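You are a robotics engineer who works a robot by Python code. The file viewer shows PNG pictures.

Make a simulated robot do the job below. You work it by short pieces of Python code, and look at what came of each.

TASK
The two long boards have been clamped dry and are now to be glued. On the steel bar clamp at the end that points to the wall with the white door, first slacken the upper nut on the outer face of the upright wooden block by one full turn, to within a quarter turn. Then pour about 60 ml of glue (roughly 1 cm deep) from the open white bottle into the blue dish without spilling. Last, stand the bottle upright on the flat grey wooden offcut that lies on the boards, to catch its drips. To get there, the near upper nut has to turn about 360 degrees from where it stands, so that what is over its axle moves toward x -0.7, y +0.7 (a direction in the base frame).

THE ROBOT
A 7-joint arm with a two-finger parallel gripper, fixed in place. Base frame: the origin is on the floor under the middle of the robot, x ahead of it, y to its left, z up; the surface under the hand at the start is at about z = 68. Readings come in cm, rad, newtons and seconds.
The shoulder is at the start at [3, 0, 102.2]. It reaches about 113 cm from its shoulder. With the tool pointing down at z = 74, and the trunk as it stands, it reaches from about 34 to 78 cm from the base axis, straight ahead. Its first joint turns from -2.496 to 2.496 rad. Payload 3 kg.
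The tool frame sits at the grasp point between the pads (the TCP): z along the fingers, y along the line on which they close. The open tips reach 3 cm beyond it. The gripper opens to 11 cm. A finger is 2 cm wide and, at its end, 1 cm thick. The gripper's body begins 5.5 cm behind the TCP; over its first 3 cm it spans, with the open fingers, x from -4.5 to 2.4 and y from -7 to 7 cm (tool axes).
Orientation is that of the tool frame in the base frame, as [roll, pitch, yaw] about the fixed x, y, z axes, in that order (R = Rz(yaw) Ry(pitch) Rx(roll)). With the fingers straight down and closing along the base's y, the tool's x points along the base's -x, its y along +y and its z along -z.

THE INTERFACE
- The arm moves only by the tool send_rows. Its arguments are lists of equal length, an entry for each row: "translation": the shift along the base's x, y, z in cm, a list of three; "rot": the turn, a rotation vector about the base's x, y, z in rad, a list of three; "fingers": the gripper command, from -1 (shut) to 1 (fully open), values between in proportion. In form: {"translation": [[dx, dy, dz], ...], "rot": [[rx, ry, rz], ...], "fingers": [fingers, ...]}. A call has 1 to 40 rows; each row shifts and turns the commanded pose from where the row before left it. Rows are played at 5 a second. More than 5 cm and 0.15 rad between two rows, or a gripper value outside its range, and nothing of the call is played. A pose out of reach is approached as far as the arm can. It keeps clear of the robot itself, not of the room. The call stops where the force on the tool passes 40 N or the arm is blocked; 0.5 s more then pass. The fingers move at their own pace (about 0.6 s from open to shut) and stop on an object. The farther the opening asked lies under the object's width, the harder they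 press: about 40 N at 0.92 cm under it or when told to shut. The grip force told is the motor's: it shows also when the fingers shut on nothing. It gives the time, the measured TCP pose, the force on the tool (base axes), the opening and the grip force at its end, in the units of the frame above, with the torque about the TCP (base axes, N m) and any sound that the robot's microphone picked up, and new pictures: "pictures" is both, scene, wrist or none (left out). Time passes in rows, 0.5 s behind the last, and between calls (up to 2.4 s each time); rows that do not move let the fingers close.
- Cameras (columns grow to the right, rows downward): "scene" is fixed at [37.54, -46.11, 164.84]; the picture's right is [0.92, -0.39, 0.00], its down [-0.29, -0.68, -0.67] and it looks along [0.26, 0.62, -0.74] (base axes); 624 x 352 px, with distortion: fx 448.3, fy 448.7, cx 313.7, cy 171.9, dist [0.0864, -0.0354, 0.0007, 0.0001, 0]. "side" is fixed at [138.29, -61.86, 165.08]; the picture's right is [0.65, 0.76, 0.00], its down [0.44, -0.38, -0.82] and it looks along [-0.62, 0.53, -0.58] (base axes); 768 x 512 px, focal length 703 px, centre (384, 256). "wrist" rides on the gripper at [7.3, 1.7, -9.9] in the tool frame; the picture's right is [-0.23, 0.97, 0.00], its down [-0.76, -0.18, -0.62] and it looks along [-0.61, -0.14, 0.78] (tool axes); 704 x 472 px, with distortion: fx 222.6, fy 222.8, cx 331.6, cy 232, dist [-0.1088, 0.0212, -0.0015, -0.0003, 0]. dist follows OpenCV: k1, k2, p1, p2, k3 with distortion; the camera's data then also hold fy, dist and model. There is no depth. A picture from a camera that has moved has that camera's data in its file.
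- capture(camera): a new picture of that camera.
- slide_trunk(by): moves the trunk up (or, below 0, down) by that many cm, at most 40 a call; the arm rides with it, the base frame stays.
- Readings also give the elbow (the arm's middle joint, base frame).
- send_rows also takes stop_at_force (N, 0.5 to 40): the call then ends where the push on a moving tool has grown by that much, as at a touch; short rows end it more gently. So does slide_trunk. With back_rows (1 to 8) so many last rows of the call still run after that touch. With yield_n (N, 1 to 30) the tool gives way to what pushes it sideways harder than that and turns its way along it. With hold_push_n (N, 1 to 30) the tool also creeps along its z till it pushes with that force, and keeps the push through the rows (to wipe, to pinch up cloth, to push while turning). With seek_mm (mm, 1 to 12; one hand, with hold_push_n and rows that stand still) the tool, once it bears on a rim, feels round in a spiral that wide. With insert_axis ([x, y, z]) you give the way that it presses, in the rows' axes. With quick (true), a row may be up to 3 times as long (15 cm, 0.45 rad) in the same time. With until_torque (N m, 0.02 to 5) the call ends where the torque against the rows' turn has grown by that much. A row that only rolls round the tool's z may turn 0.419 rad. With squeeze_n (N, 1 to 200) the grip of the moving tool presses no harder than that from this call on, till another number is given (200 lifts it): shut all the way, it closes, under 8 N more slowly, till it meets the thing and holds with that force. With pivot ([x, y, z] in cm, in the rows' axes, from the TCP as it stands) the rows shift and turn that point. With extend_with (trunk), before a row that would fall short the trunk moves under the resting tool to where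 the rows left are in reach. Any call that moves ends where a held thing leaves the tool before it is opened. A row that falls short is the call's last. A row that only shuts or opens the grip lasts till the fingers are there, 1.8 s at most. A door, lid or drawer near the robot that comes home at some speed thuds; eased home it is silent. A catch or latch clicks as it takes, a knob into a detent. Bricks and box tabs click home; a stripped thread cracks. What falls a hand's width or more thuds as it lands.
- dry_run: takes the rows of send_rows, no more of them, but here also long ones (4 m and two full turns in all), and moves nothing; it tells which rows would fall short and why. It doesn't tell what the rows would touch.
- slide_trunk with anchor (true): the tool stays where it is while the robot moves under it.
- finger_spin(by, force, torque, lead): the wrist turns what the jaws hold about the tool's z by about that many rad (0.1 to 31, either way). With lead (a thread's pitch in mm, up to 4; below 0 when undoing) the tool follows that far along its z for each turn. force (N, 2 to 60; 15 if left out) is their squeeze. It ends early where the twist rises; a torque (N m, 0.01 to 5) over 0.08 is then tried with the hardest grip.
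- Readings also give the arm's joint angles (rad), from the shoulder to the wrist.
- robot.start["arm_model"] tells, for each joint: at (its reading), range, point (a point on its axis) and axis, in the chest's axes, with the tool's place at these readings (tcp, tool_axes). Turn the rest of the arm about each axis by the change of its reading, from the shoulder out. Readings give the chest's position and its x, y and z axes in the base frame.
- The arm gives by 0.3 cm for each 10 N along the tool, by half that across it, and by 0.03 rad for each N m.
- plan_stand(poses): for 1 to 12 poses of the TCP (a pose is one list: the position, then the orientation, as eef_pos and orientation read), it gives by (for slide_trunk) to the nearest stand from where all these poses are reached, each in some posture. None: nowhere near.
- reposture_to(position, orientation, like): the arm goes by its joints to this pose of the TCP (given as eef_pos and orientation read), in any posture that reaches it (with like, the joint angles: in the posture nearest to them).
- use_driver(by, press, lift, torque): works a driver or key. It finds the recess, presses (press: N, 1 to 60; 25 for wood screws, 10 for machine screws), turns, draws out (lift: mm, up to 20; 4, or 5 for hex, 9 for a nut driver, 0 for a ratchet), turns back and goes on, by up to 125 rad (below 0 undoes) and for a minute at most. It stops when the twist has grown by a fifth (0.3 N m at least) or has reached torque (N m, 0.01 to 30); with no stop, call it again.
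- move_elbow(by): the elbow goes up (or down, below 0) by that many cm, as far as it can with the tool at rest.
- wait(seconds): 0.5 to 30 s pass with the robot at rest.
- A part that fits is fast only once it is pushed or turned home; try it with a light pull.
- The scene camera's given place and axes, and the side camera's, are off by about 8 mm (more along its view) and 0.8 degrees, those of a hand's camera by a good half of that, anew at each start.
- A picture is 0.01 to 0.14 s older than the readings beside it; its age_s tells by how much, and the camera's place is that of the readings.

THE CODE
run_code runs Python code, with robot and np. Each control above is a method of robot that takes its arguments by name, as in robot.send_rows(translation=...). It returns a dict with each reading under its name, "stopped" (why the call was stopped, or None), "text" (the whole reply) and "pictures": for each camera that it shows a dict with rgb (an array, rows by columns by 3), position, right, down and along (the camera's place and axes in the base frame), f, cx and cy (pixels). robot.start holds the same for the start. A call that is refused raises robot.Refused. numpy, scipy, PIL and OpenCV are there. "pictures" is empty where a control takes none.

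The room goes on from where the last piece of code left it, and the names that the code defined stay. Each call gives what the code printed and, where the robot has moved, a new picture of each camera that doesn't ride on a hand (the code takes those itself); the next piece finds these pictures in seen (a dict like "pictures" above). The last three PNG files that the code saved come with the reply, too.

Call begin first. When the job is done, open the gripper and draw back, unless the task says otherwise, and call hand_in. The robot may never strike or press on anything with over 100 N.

Request:
begin()

```text
The code runs in /workdir/runs/start0.
clock: 0.0
eef_pos: [59.74, 18.71, 109.85]
orientation: [-3.14, -0.001, -3.141]
wrist_force: [-0.2, 0.4, 0.1]
moment: [0.0, -0.02, -0.02]
finger_gap: 10.99
gripper_force: 0.0
joint angles: [-0.443, 0.232, 0.105, 0.304, -0.169, 0.407, 0.367]
elbow: [40.21, 11.52, 145.47]
trunk travel left (down, up): [-40.0, 9.0]
chest position: [0.1, 0.11, 110.49]
chest axes: [[1.0, -0.0002, -0.0006], [0.0002, 1.0, 0.0], [0.0006, 0.0, 1.0]]
at 0 s; pictures: scene, side
```

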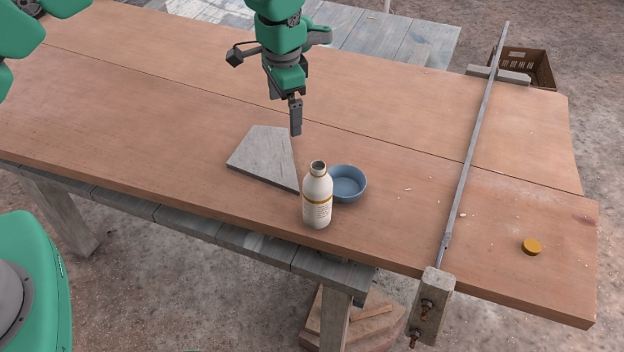

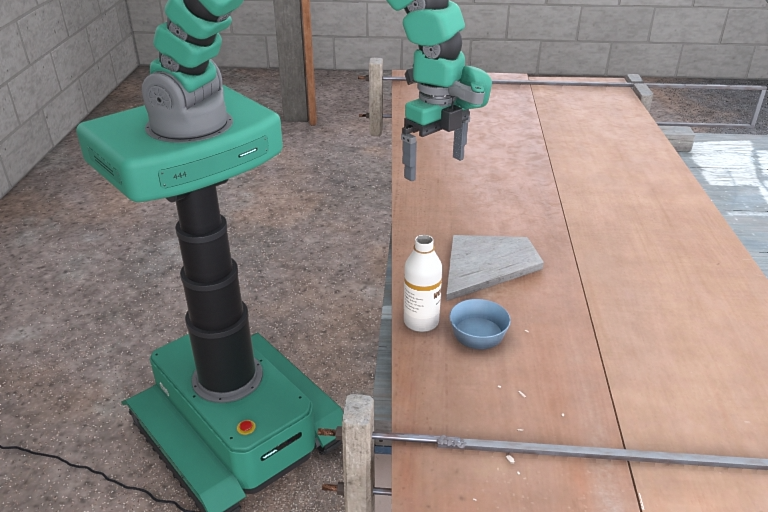

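```python
import numpy as np, cv2
from PIL import Image
for k,v in robot.start.items():
    if k!='pictures': print(k, v)
for n,p in robot.start['pictures'].items():
    print(n, {k:v for k,v in p.items() if k!='rgb'})
r=robot.capture(camera='wrist')
print(r['text'])
p=r['pictures']['wrist']
print({k:v for k,v in p.items() if k!='rgb'})
Image.fromarray(p['rgb']).resize((1408,944),Image.LANCZOS).save('w.png')
Image.fromarray(robot.start['pictures']['scene']['rgb']).resize((1872,1056),Image.LANCZOS).save('sc.png')
Image.fromarray(robot.start['pictures']['side']['rgb']).resize((1536,1024),Image.LANCZOS).save('si.png')
```

```text
stopped None
text clock: 0.0
eef_pos: [59.74, 18.71, 109.85]
orientation: [-3.14, -0.001, -3.141]
wrist_force: [-0.2, 0.4, 0.1]
moment: [0.0, -0.02, -0.02]
finger_gap: 10.99
gripper_force: 0.0
joint angles: [-0.443, 0.232, 0.105, 0.304, -0.169, 0.407, 0.367]
elbow: [40.21, 11.52, 145.47]
trunk travel left (down, up): [-40.0, 9.0]
chest position: [0.1, 0.11, 110.49]
chest axes: [[1.0, -0.0002, -0.0006], [0.0002, 1.0, 0.0], [0.0006, 0.0, 1.0]]
clock 0.0
eef_pos [59.74, 18.71, 109.85]
orientation [-3.14, -0.001, -3.141]
wrist_force [-0.2, 0.4, 0.1]
moment [0.0, -0.02, -0.02]
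finger_gap 10.99
gripper_force 0.0
joint angles [-0.443, 0.232, 0.105, 0.304, -0.169, 0.407, 0.367]
elbow [40.21, 11.52, 145.47]
trunk travel left (down, up) [-40.0, 9.0]
chest position [0.1, 0.11, 110.49]
chest axes [[1.0, -0.0002, -0.0006], [0.0002, 1.0, 0.0], [0.0006, 0.0, 1.0]]
arm_model {'at': [-0.44349, 0.2323, 0.10437, 0.30421, -0.17, 0.40701, 0.36704], 'range': [[-2.46091, 2.46091], [-0.41888, 0.64577], [-0.62832, 0.62832], [-0.29671, 0.64577], [-2.86234, 2.86234], [-0.68068, 0.68068], [-3.00197, 3.00197]], 'point': [[2.94, 0.0, -8.35], [7.33, 2.09, 13.59], [15.97, 5.37, 24.6], [40.25, 11.31, 35.21], [46.56, 13.74, 32.75], [59.65, 18.77, 19.04], [59.65, 18.77, 13.04]], 'axis': [[0.0006, 0.0, -1.0], [-1.2873, 2.7098, -0.0007], [1.3858, 0.658, -1.2832], [-1.1986, 3.763, 0.6351], [0.8771, 0.3371, -0.3421], [-1.0765, 2.8002, -0.0006], [0.0006, 0.0, -1.0]], 'slides': [False, False, False, False, False, False, False], 'tcp': [59.66, 18.77, -0.46], 'tool_axes': [[-1.0, 0.0001, -0.0006], [0.0001, 1.0, 0.0], [0.0006, 0.0, -1.0]]}
scene {'position': array([ 37.54, -46.11, 164.84]), 'right': array([ 0.9225, -0.386 ,  0.    ]), 'down': array([-0.2857, -0.6828, -0.6724]), 'along': array([ 0.2596,  0.6203, -0.7402]), 'f': 448.3, 'cx': 313.7, 'cy': 171.9, 'fy': 448.7, 'dist': array([ 0.0864, -0.0354,  0.0007,  0.0001,  0.    ]), 'model': 'radial', 'age_s': 0.059}
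wrist {'position': array([ 52.55,  20.51, 119.62]), 'right': array([ 0.2279,  0.9737, -0.0015]), 'down': array([ 0.7621, -0.1774,  0.6228]), 'along': array([ 0.6061, -0.1431, -0.7824]), 'f': 222.6, 'cx': 331.6, 'cy': 232.0, 'fy': 222.8, 'dist': array([-0.1088,  0.0212, -0.0015, -0.0003,  0.    ]), 'model': 'radial', 'age_s': 0.032}
side {'position': array([138.29, -61.86, 165.08]), 'right': array([0.6538, 0.7567, 0.    ]), 'down': array([ 0.4365, -0.3771, -0.8169]), 'along': array([-0.6181,  0.5341, -0.5768]), 'f': 703.4, 'cx': 384.0, 'cy': 256.0, 'age_s': 0.097}
taken
{'position': array([ 52.55,  20.51, 119.62]), 'right': array([ 0.2279,  0.9737, -0.0015]), 'down': array([ 0.7621, -0.1774,  0.6228]), 'along': array([ 0.6061, -0.1431, -0.7824]), 'f': 222.6, 'cx': 331.6, 'cy': 232.0, 'fy': 222.8, 'dist': array([-0.1088,  0.0212, -0.0015, -0.0003,  0.    ]), 'model': 'radial', 'age_s': 0.032}
at 0 s; pictures: w.png, sc.png, si.png
```

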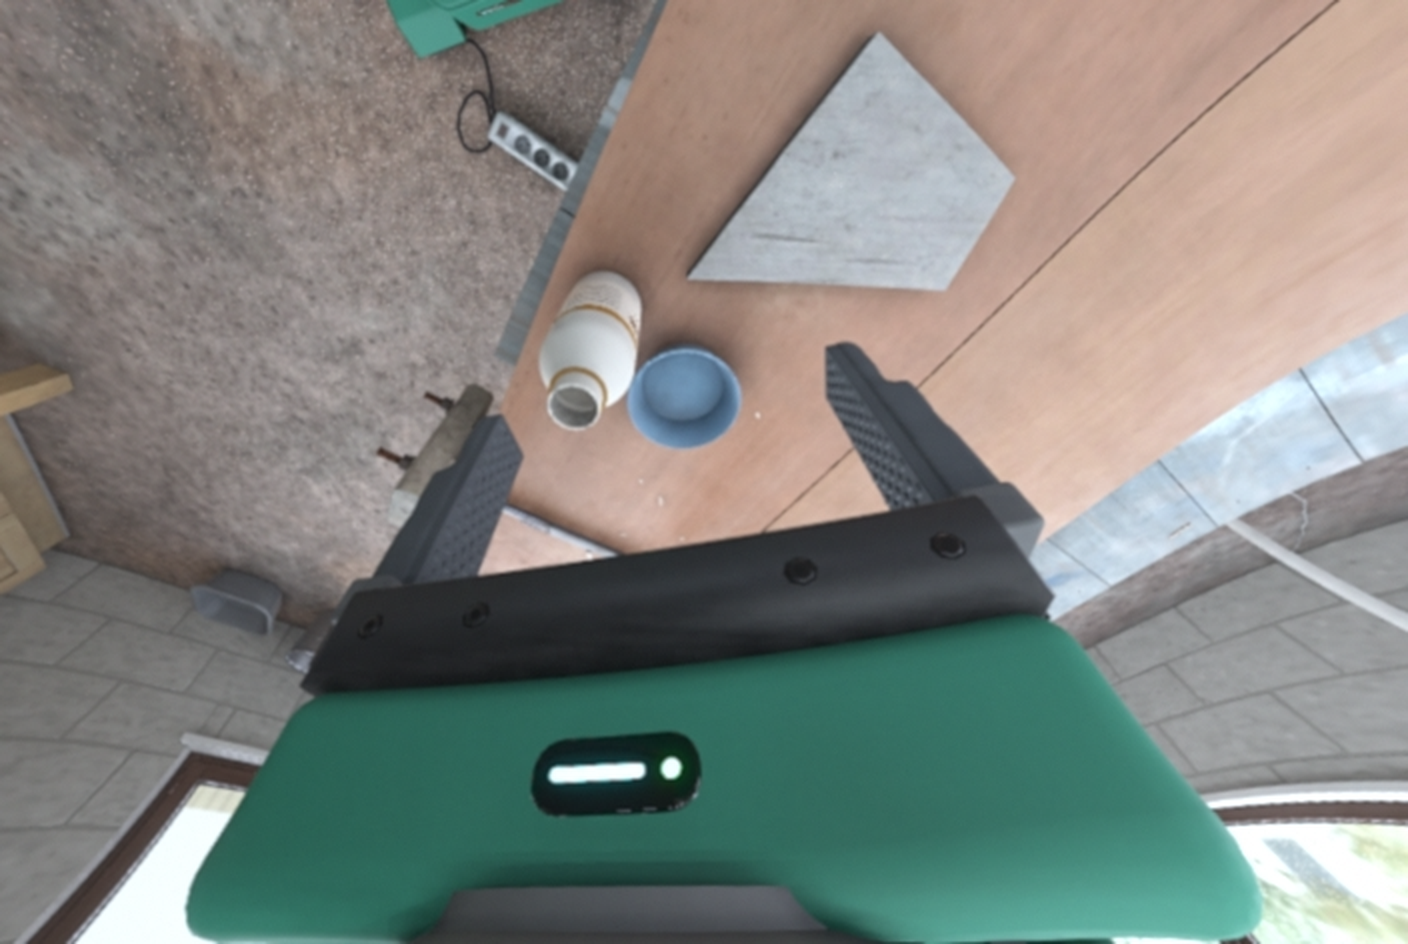

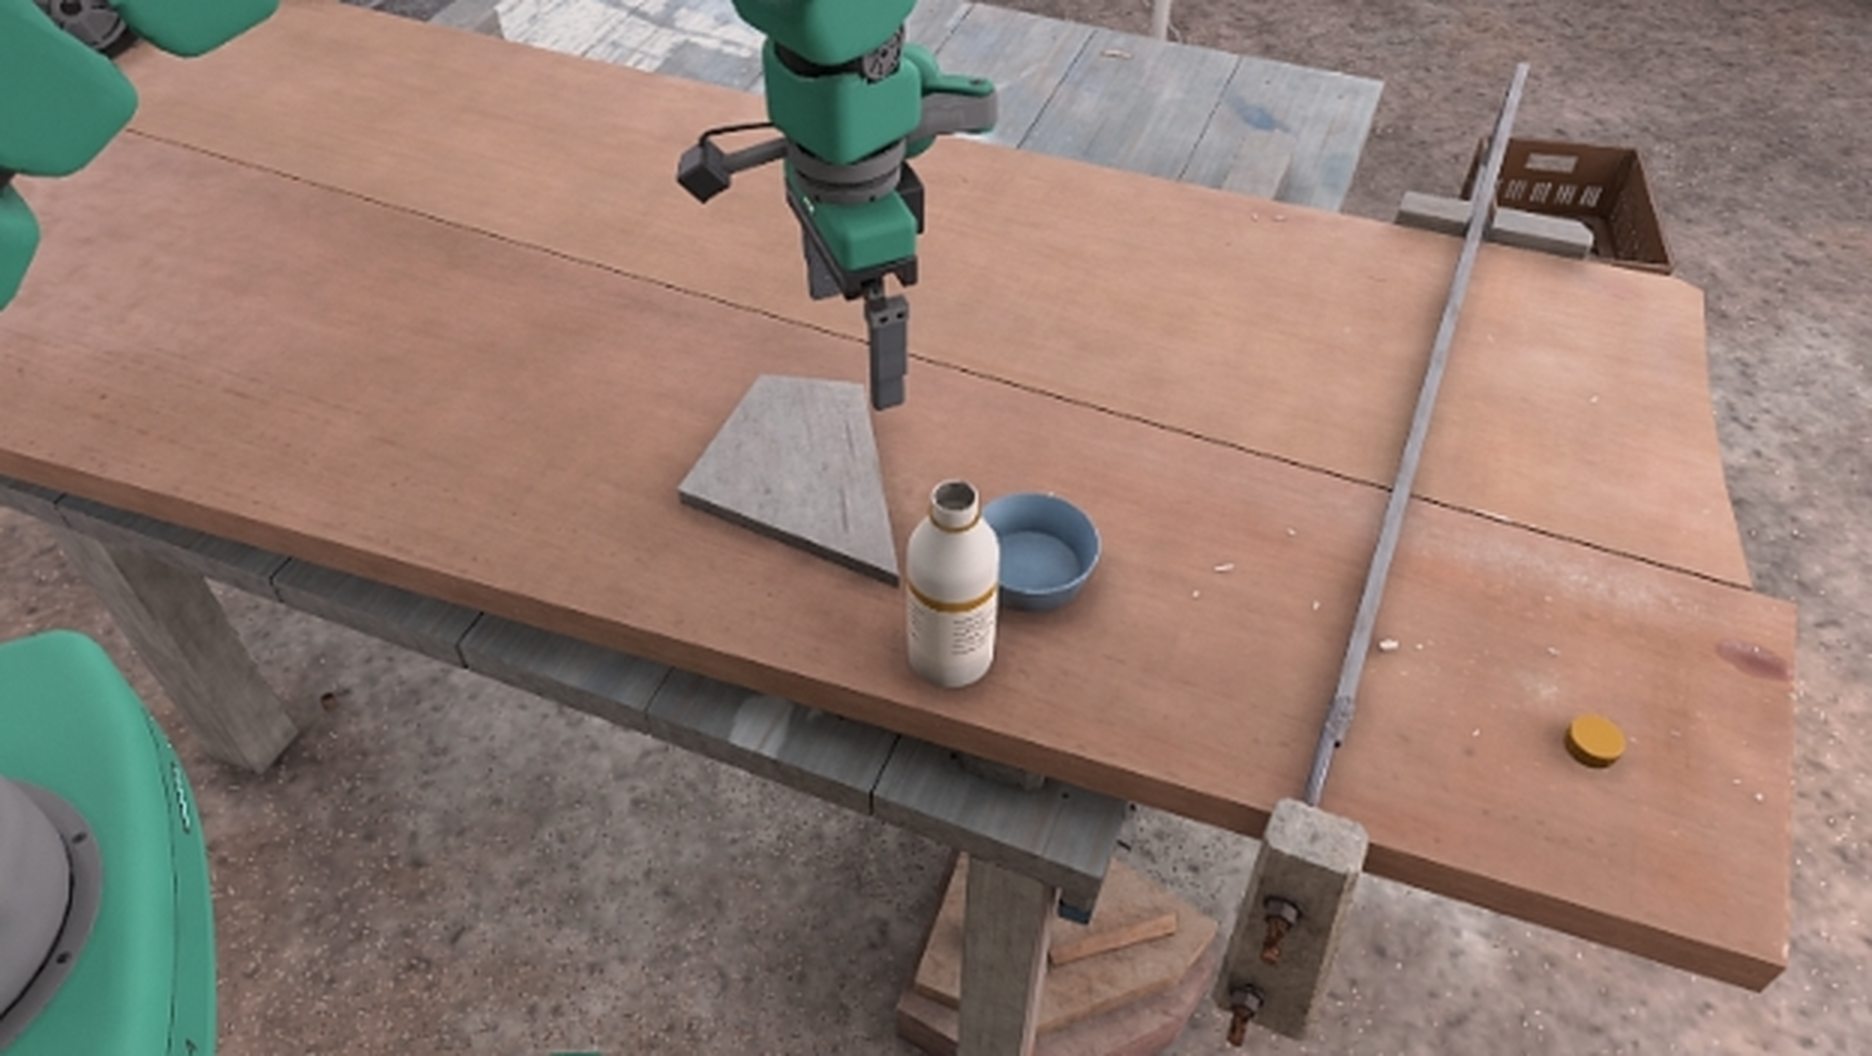

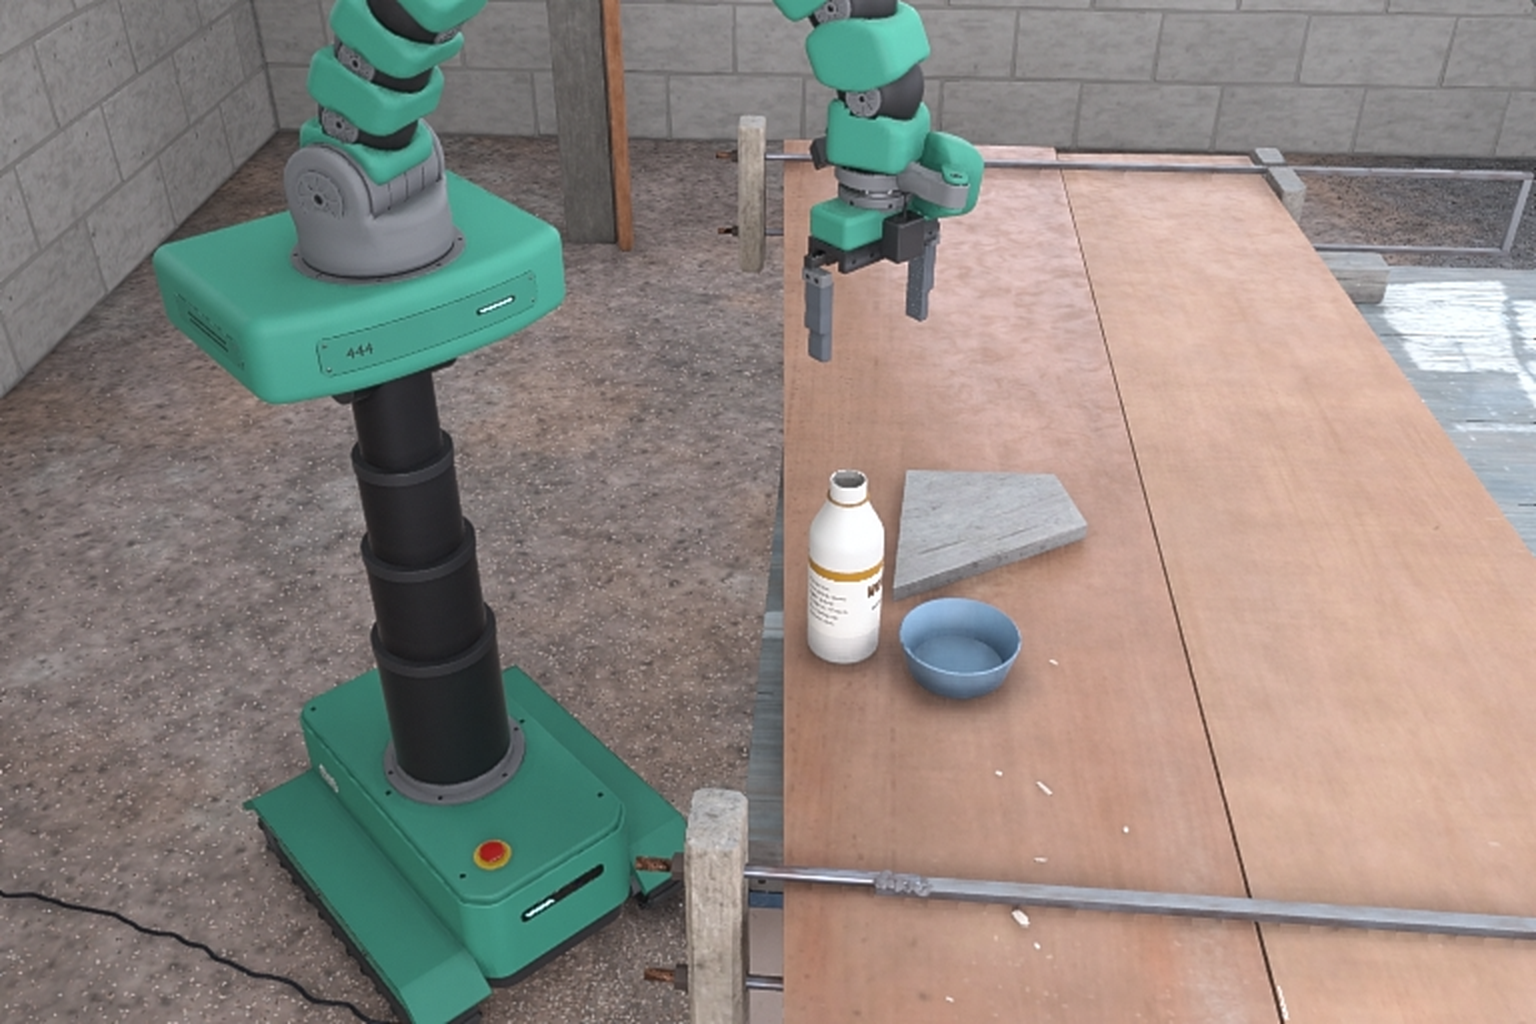

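```python
from scipy.spatial.transform import Rotation as Rot
np.set_printoptions(precision=3,suppress=True)
S0=robot.start['pictures']
def Kd(p):
    K=np.array([[p['f'],0,p['cx']],[0,p.get('fy',p['f']),p['cy']],[0,0,1.]])
    d=np.array(p.get('dist',np.zeros(5)),float)
    return K,d
def Rc(p): return np.array([p['right'],p['down'],p['along']],float).T
def ray(p,uv):
    K,d=Kd(p)
    n=cv2.undistortPointsIter(np.array([[uv]],float),K,d,None,None,(cv2.TERM_CRITERIA_COUNT|cv2.TERM_CRITERIA_EPS,100,1e-10))[0,0]
    v=Rc(p)@np.array([n[0],n[1],1.]); return np.array(p['position'],float), v/np.linalg.norm(v)
def proj(p,X):
    K,d=Kd(p); X=np.atleast_2d(X).astype(float)
    Xc=(X-np.array(p['position']))@np.linalg.inv(Rc(p)).T
    return cv2.projectPoints(Xc,np.zeros(3),np.zeros(3),K,d)[0][:,0]
def tri(obs):
    A=np.zeros((3,3));b=np.zeros(3);rs=[]
    for p,uv in obs:
        o,v=ray(p,uv);M=np.eye(3)-np.outer(v,v);A+=M;b+=M@o;rs.append((o,M))
    X=np.linalg.solve(A,b)
    return X,np.array([np.linalg.norm(M@(X-o)) for o,M in rs])
def onz(p,uv,z):
    o,v=ray(p,uv);return o+v*(z-o[2])/v[2]
def crop(p,x0,y0,x1,y1,s,name,grid=True,pts=None):
    im=p['rgb'][y0:y1,x0:x1]
    im=cv2.resize(im,None,fx=s,fy=s,interpolation=cv2.INTER_CUBIC).copy()
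    if grid:
        st=10 if (x1-x0)<=160 else (20 if (x1-x0)<=320 else 50)
        for x in range((x0//st+1)*st,x1,st):
            X=int((x-x0+0.5)*s); cv2.line(im,(X,0),(X,8),(255,255,0),1); cv2.putText(im,str(x),(X-12,20),0,0.4,(255,255,0),1)
        for y in range((y0//st+1)*st,y1,st):
            Y=int((y-y0+0.5)*s); cv2.line(im,(0,Y),(8,Y),(255,255,0),1); cv2.putText(im,str(y),(10,Y+4),0,0.4,(255,255,0),1)
    if pts is not None:
        for u,v in pts:
            cv2.circle(im,(int(round((u-x0+0.5)*s)),int(round((v-y0+0.5)*s))),2,(255,0,0),-1)
    Image.fromarray(im).save(name)
sc,si,w0=S0['scene'],S0['side'],p
f3=lambda u,v:((u+.5)/3-.5,(v+.5)/3-.5)
f2=lambda u,v:((u+.5)/2-.5,(v+.5)/2-.5)
pts={'mouth':((955,494),(848,479),(574,405)),
'dish':((1040,545),(960,636),(685,397)),
'off_tip':((897,574),(894,588),(689,277)),
'off_b':((680,488),(907,471),(879,33)),
'off_c':((760,376),(1056,475),(1015,180)),
'off_d':((864,385),(1086,524),(946,290)),
'rodtip_up':((1270,957),(638,864),(381,453)),
'rodtip_lo':((1235,1040),(646,974),(427,396)),
}
for k,(a,b,c) in pts.items():
    print(k,*tri([(sc,f3(*a)),(si,f2(*b)),(w0,f2(*c))]), tri([(sc,f3(*a)),(si,f2(*b))])[0])
crop(sc,390,250,480,352,9,'a.png'); crop(si,300,385,400,512,8,'b.png')
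```

```text
mouth [64.063 12.166 96.014] [1.177 0.993 0.865] [63.427 12.969 95.024]
dish [73.961 17.608 80.741] [0.952 0.686 0.722] [73.506 18.373 79.751]
off_tip [62.866 20.393 78.637] [1.539 0.945 1.121] [61.971 21.637 77.219]
off_b [48.654 37.175 78.053] [1.424 1.005 1.095] [47.778 37.956 77.417]
off_c [60.094 48.9   78.179] [1.576 0.841 1.425] [58.977 50.437 76.841]
off_d [68.556 43.412 78.763] [1.47  0.93  1.276] [67.657 44.893 77.294]
rodtip_up [ 74.006 -19.418  78.018] [1.641 1.164 1.131] [ 73.327 -18.7    76.208]
rodtip_lo [ 74.013 -19.528  64.156] [1.874 1.165 1.244] [ 73.235 -18.649  61.854]
at 0 s; pictures: a.png, b.png
```

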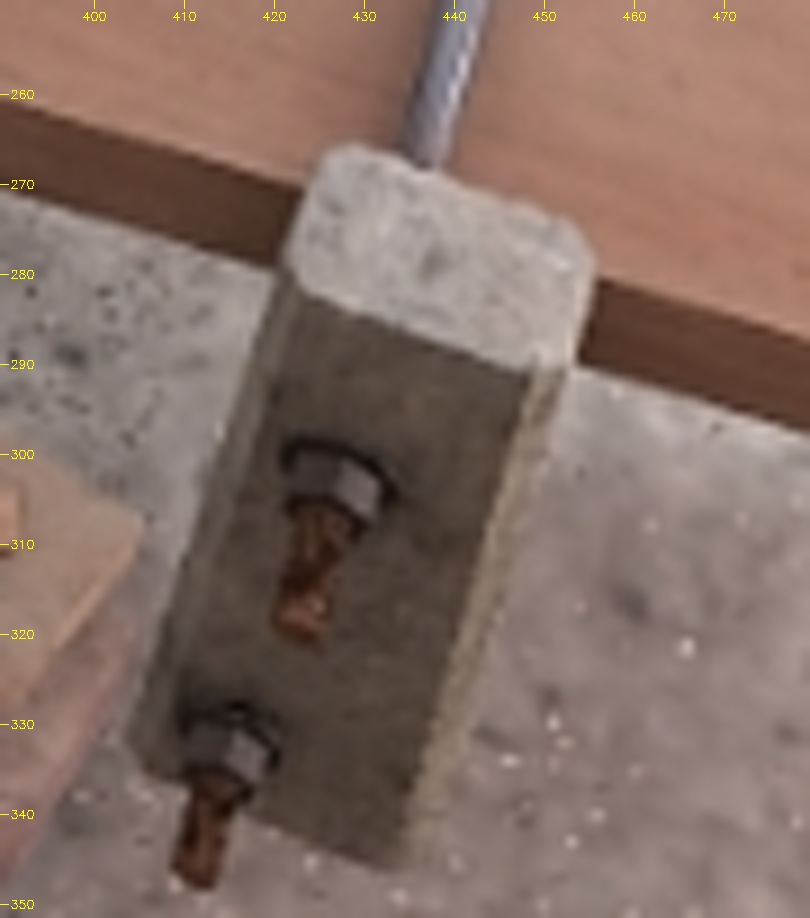

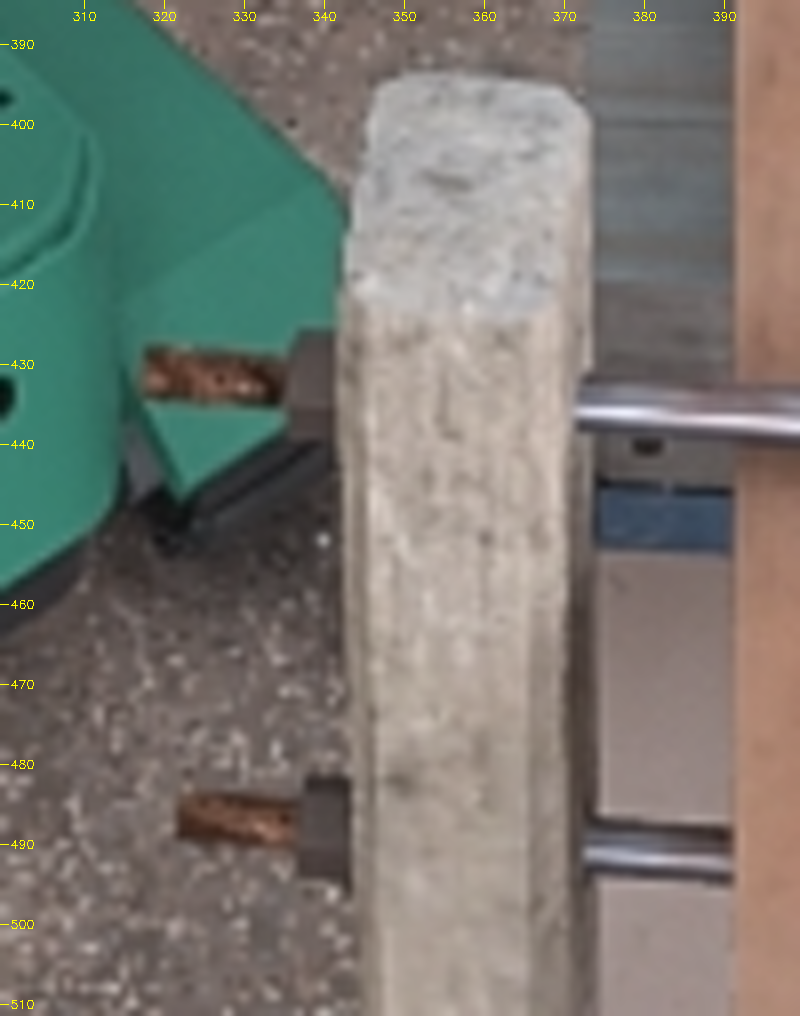

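```python
state={'r':robot.start,'fing':1.0}
def Rof(o): return Rot.from_euler('xyz',o).as_matrix()
def eul(R): return Rot.from_matrix(R).as_euler('xyz')
def cur():
    r=state['r']; return np.array(r['eef_pos'],float),Rof(r['orientation'])
def upd(r,show=True):
    state['r']=r
    if show: print('t',r['clock'],'pos',r['eef_pos'],'ori',r['orientation'],'F',r['wrist_force'],'M',r['moment'],'gap',r['finger_gap'],'gf',r['gripper_force'],'q',r['joint angles'],'chest',r['chest position'][2],'stopped',r['stopped'])
    return r
def rows_to(P,R,step=3.0,rstep=0.1,start=None,fing=None):
    p0,R0=cur() if start is None else start
    d=np.array(P,float)-p0; rv=Rot.from_matrix(R@R0.T).as_rotvec()
    n=int(max(1,np.ceil(np.linalg.norm(d)/step),np.ceil(np.linalg.norm(rv)/rstep)))
    f=state['fing'] if fing is None else fing
    return dict(translation=[(d/n).tolist()]*n,rot=[(rv/n).tolist()]*n,fingers=[f]*n)
def go(P,R=None,step=3.0,rstep=0.1,fing=None,show=True,**kw):
    if R is None: R=cur()[1]
    if fing is not None: state['fing']=fing
    rw=rows_to(P,R,step,rstep)
    n=len(rw['fingers'])
    for i in range(0,n,40):
        r=robot.send_rows(**{k:v[i:i+40] for k,v in rw.items()},**kw)
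        upd(r,show and (i+40>=n or r['stopped'] is not None))
        if r['stopped']: break
    return r
def dry(P,R,**kw):
    rw=rows_to(P,R,**kw); r=robot.dry_run(**rw); print(r['text']); return r
def frame(z,x):
    z=np.array(z,float);z/=np.linalg.norm(z);x=np.array(x,float);x=x-z*(x@z);x/=np.linalg.norm(x)
    return np.array([x,np.cross(z,x),z]).T
views=[]
def snap(name=None,s=2):
    r=robot.capture(camera='wrist');p=r['pictures']['wrist']
    P,R=cur(); p['tcp']=P;p['R']=R; views.append(p)
    if name: Image.fromarray(p['rgb']).resize((704*s,472*s),Image.LANCZOS).save(name)
    return p
w0['tcp'],w0['R']=cur(); views.append(w0)
a=np.array([0.67,0.74,0]);a/=np.linalg.norm(a)
tip=np.array([74,-19.4,77.5])
for back in (12,-1):
    for x in ([0,0,1],[0,0,-1],[-.74,.67,0],[.74,-.67,0]):
        pose=list(tip-a*back)+list(eul(frame(a,x)))
        print(back,x,robot.plan_stand(poses=[pose])['text'])
dry(tip-a*12+[0,0,5],frame(a,[0,0,1]),step=5,rstep=0.15)
```

```text
solution.py:74: UserWarning: Gimbal lock detected. Setting third angle to zero since it is not possible to uniquely determine all angles.
12 [0, 0, 1] by: -10.0
12 [0, 0, -1] by: -10.0
12 [-0.74, 0.67, 0] by: -10.0
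12 [0.74, -0.67, 0] by: -10.0
-1 [0, 0, 1] by: -10.0
-1 [0, 0, -1] by: -10.0
-1 [-0.74, 0.67, 0] by: -10.0
-1 [0.74, -0.67, 0] by: -10.0
every row is in reach
at 0 s; pictures: scene, side
```

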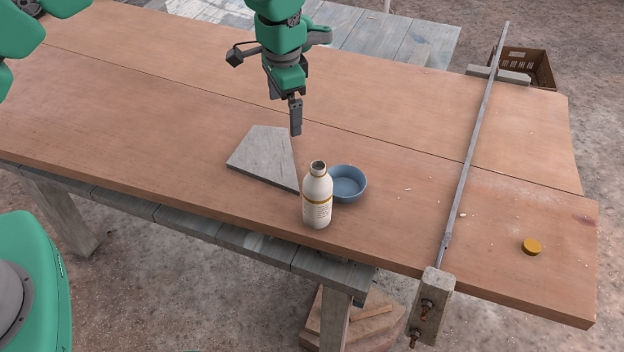

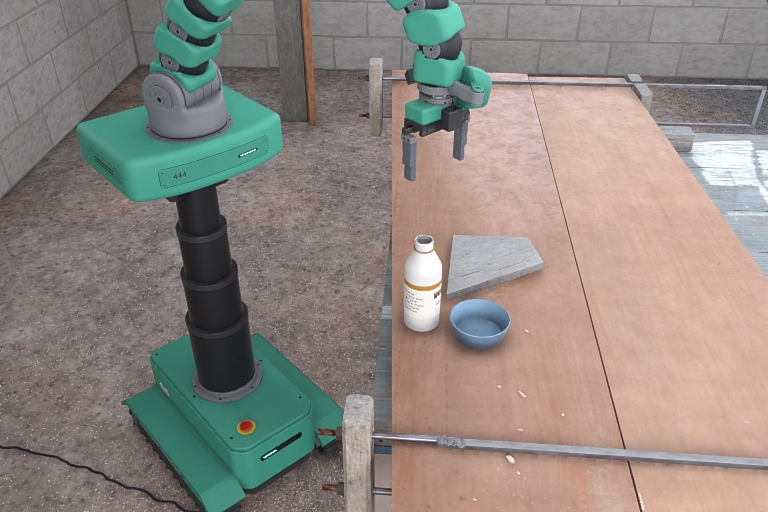

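```python
import warnings; warnings.filterwarnings('ignore')
Rd=frame([0,0,-1],[-1,0,0])
Rz=lambda t:Rot.from_rotvec([0,0,t]).as_matrix()
Ry=lambda t:Rot.from_rotvec([0,t,0]).as_matrix()
Rx=lambda t:Rot.from_rotvec([t,0,0]).as_matrix()
def settle(t=0.5,show=False): return upd(robot.wait(seconds=t),show)
go([71,10.5,106],Rd); settle(); snap('v1.png')
go([68,27,104],Rz(-0.7)@Rd); settle(); snap('v2.png')
go([52,25,100],Rz(0.6)@Rd); settle(); snap('v3.png')
```

```text
t 2.2 pos [70.94, 10.81, 106.04] ori [-3.14, -0.003, -3.141] F [0.5, 0.2, 0.2] M [0.01, 0.0, 0.01] gap 10.99 gf 0.0 q [-0.384, 0.344, 0.159, 0.161, -0.162, 0.483, 0.129] chest 110.49 stopped None
t 4.7 pos [68.07, 26.93, 104.06] ori [-3.138, 0.001, 2.443] F [-0.1, -0.1, 0.1] M [0.03, 0.03, 0.02] gap 10.99 gf 0.1 q [-0.567, 0.368, 0.12, 0.143, -0.112, 0.485, 1.061] chest 110.49 stopped None
t 8.2 pos [51.76, 24.78, 100.09] ori [3.135, 0.001, -2.542] F [-0.5, -0.3, -0.2] M [0.0, 0.01, -0.02] gap 10.99 gf 0.0 q [-0.581, 0.229, 0.129, 0.403, -0.26, 0.281, -0.009] chest 110.49 stopped None
at 9 s; pictures: scene, side, v1.png, v2.png, v3.png
```

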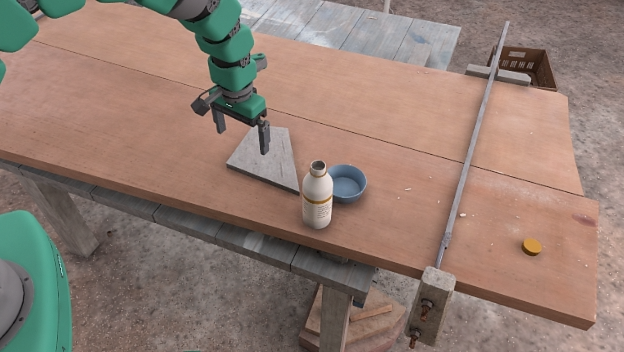

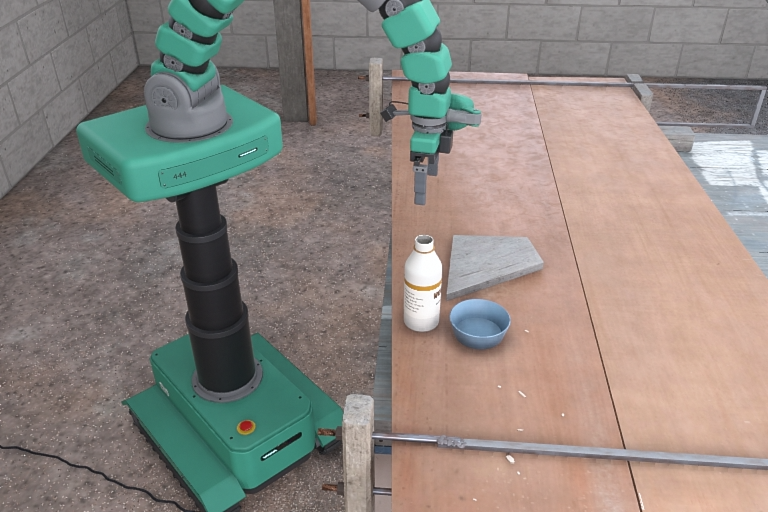

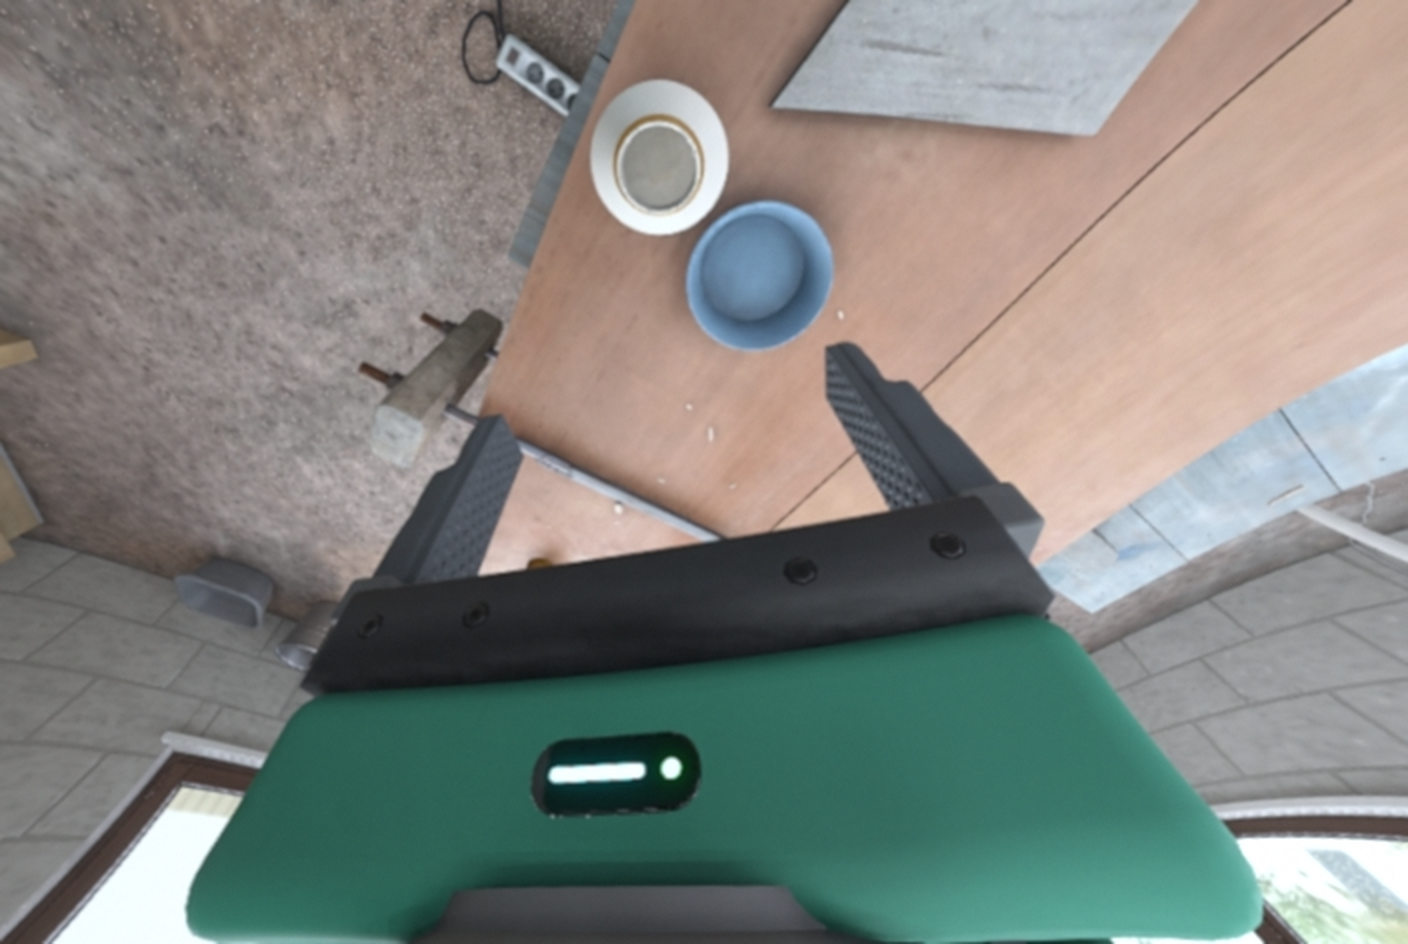

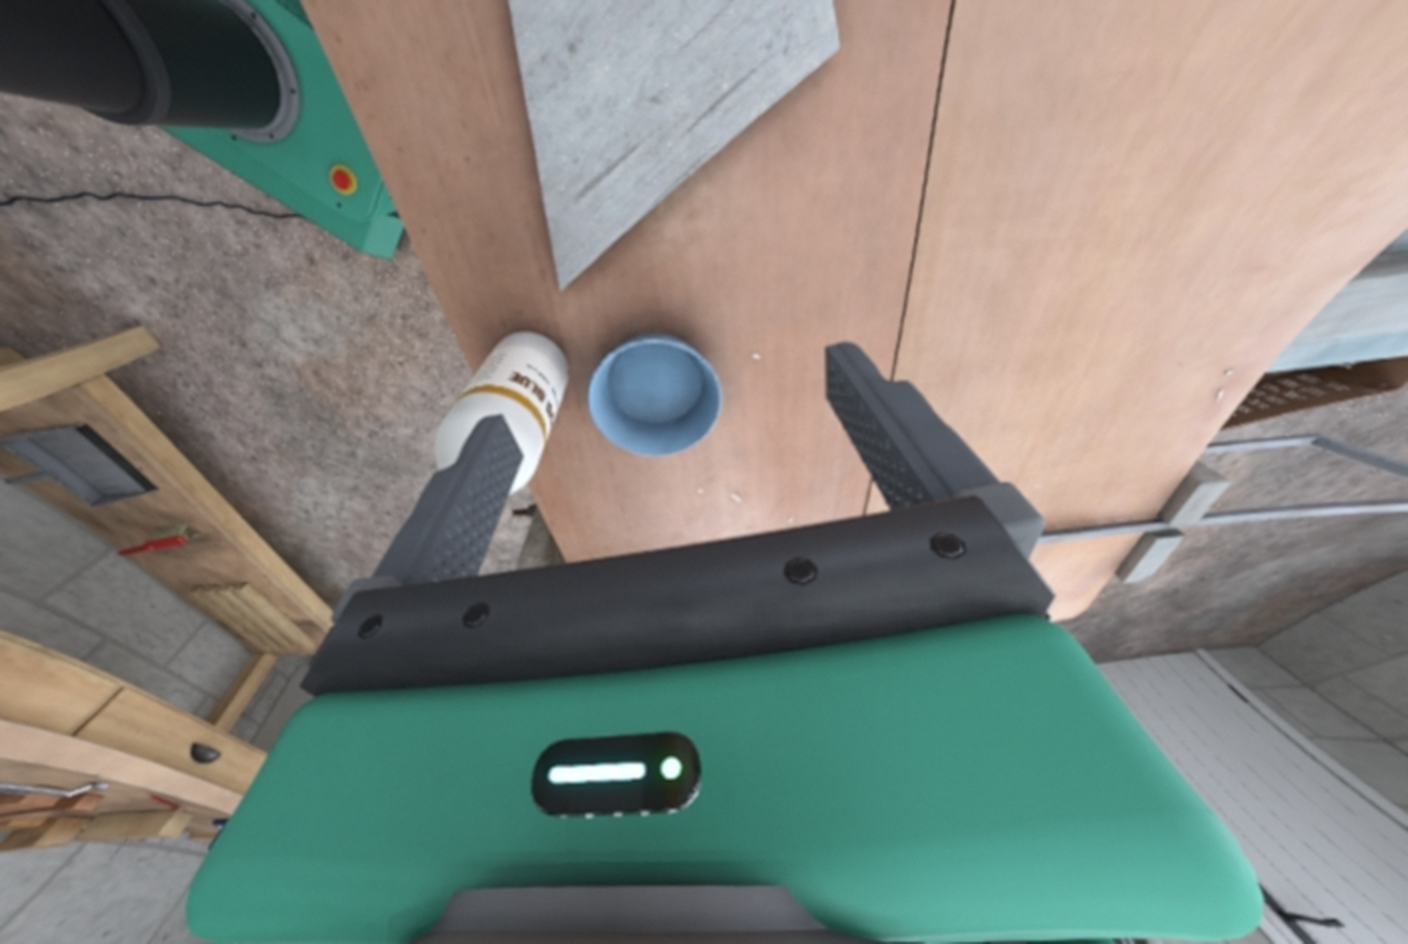

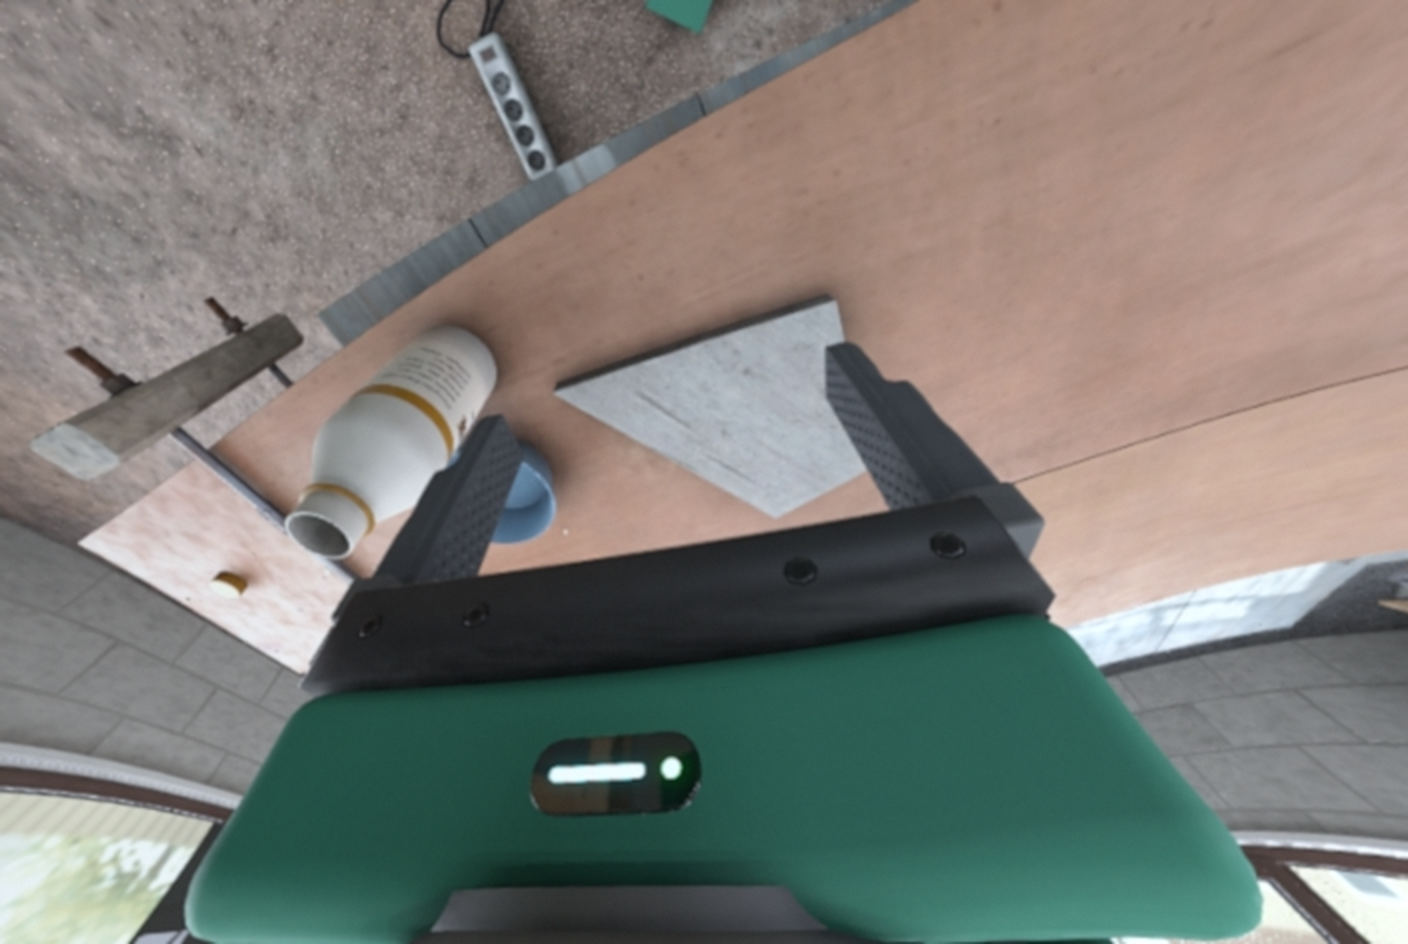

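```python
go([55,20,108],Rd)
go([62,-5,106],Rz(0.0)@Rd); settle(); snap('v1.png')
go([72,-18,97],Rz(0.83)@Rd); settle(); snap('v2.png')
```

```text
t 10.4 pos [54.95, 20.14, 108.0] ori [-3.141, 0.003, 3.135] F [-0.1, -0.8, 0.1] M [-0.01, -0.02, -0.04] gap 10.99 gf 0.0 q [-0.48, 0.201, 0.108, 0.368, -0.206, 0.354, 0.463] chest 110.54 stopped None
t 12.7 pos [62.04, -5.12, 106.05] ori [-3.139, -0.004, -3.138] F [0.2, -0.6, 0.0] M [-0.04, -0.01, -0.02] gap 10.99 gf 0.2 q [-0.187, 0.236, 0.241, 0.316, -0.4, 0.384, 0.028] chest 110.54 stopped None
t 15.4 pos [72.13, -18.07, 97.1] ori [3.137, 0.003, -2.31] F [0.3, 0.2, 0.6] M [0.05, -0.01, 0.03] gap 10.99 gf 0.1 q [-0.126, 0.421, 0.267, 0.105, -0.152, 0.475, -1.197] chest 110.59 stopped None
at 16 s; pictures: scene, side, v1.png, v2.png
```

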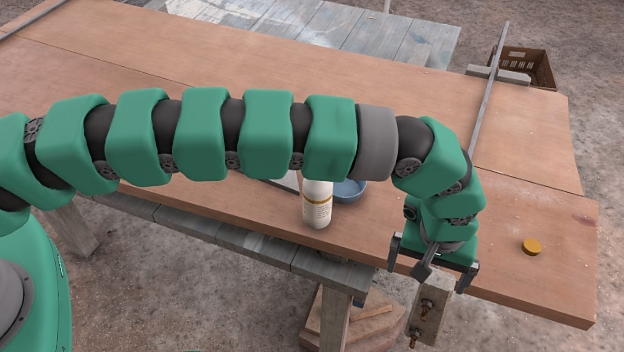

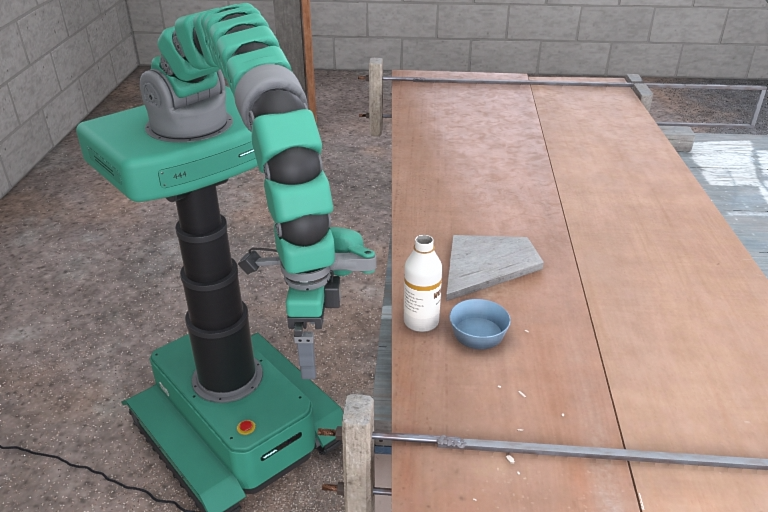

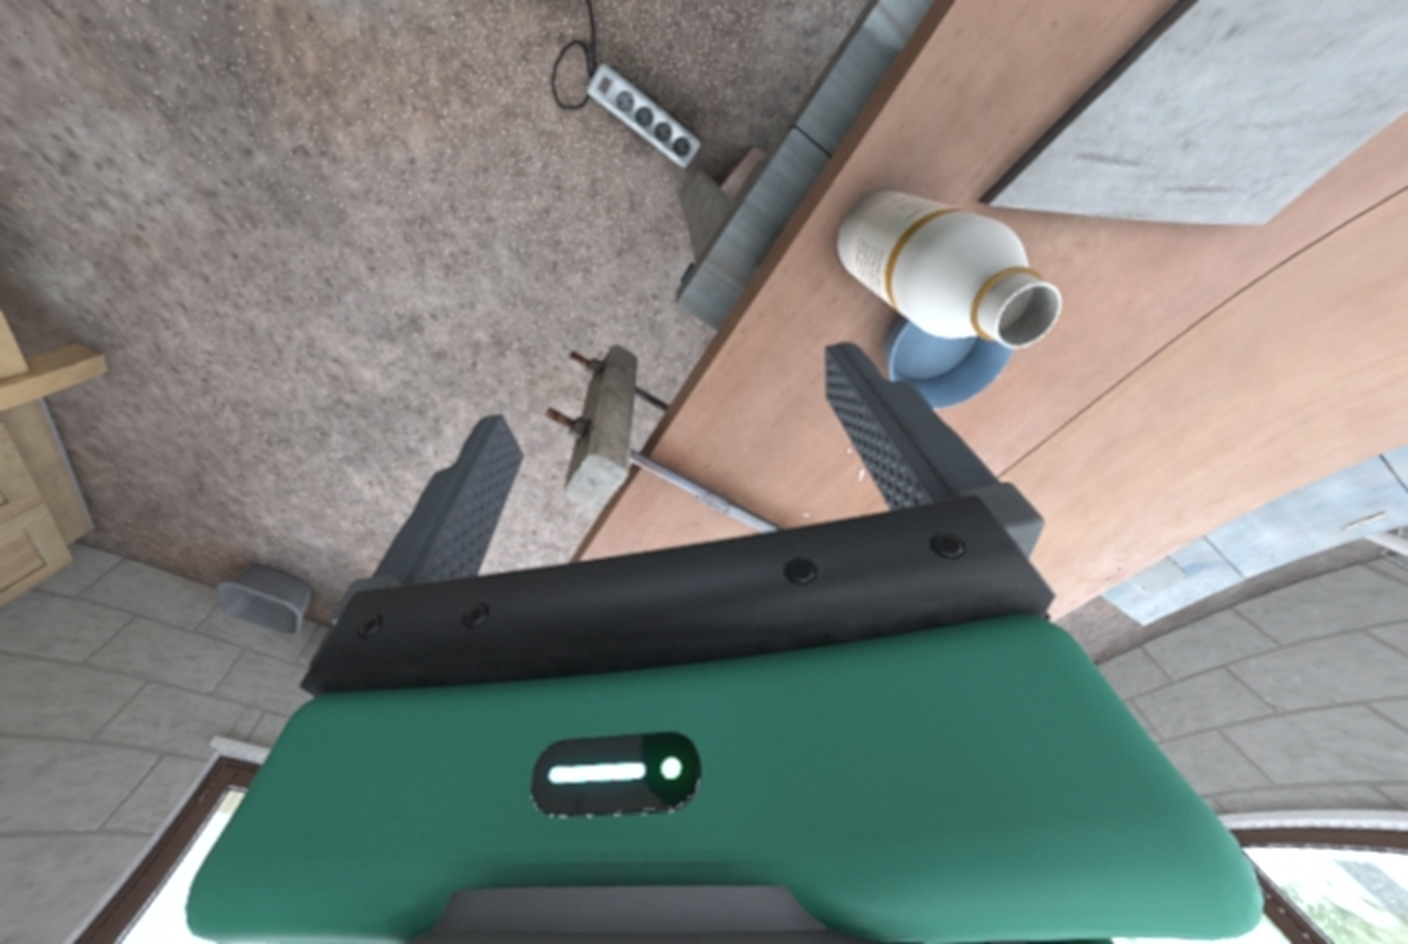

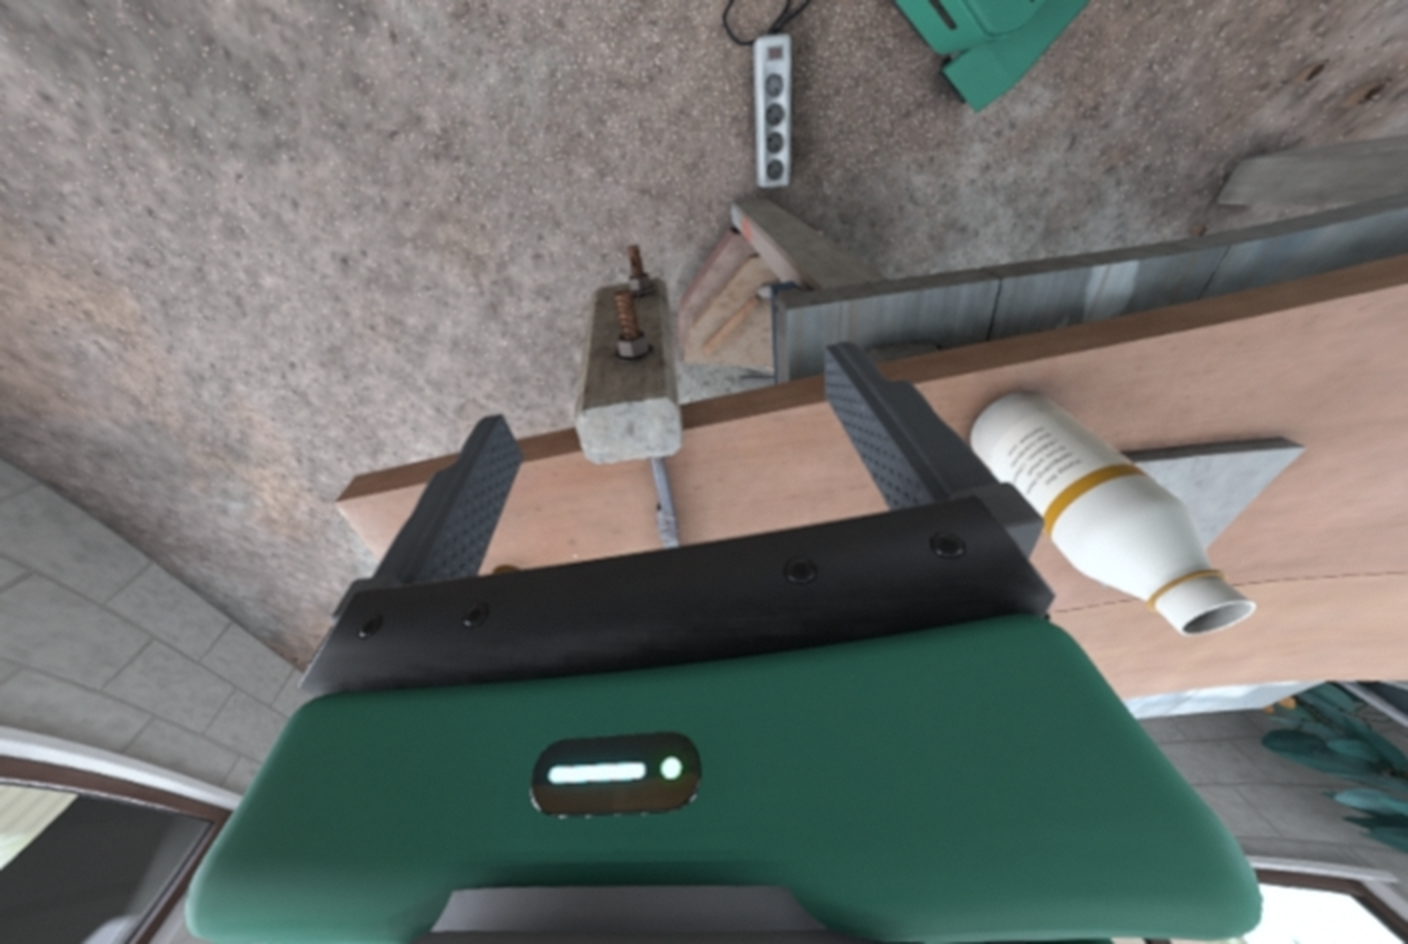

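```python
Rh=frame(a,[0,0,-1])
Rmid=frame(a*0.707+np.array([0,0,-.707]),[0,0,-1])
dry([67,-27,93],Rmid)
go([67,-27,93],Rmid); settle(); snap('v1.png')
upd(robot.slide_trunk(by=-10)); settle(0.5,True); snap('v2.png')
dry([66,-28,79],Rh)
```

```text
every row is in reach
t 17.9 pos [66.86, -26.92, 93.03] ori [3.136, 0.788, -2.308] F [1.0, 0.2, -0.2] M [0.0, 0.0, 0.03] gap 10.99 gf 0.1 q [-0.012, 0.431, 0.511, 0.157, 0.539, 0.447, -1.997] chest 110.59 stopped None
t 20.3 pos [66.77, -26.97, 83.05] ori [3.138, 0.788, -2.31] F [-0.4, -0.1, 0.0] M [0.02, 0.0, 0.01] gap 10.99 gf 0.1 q [-0.023, 0.429, 0.518, 0.154, 0.534, 0.449, -1.991] chest 100.34 stopped None
t 20.8 pos [66.85, -27.02, 82.99] ori [3.137, 0.788, -2.31] F [-0.8, -0.1, -0.9] M [-0.03, -0.01, -0.02] gap 10.99 gf 0.0 q [-0.023, 0.431, 0.518, 0.154, 0.536, 0.45, -1.991] chest 100.35 stopped None
every row is in reach
at 21 s; pictures: scene, side, v1.png, v2.png
```

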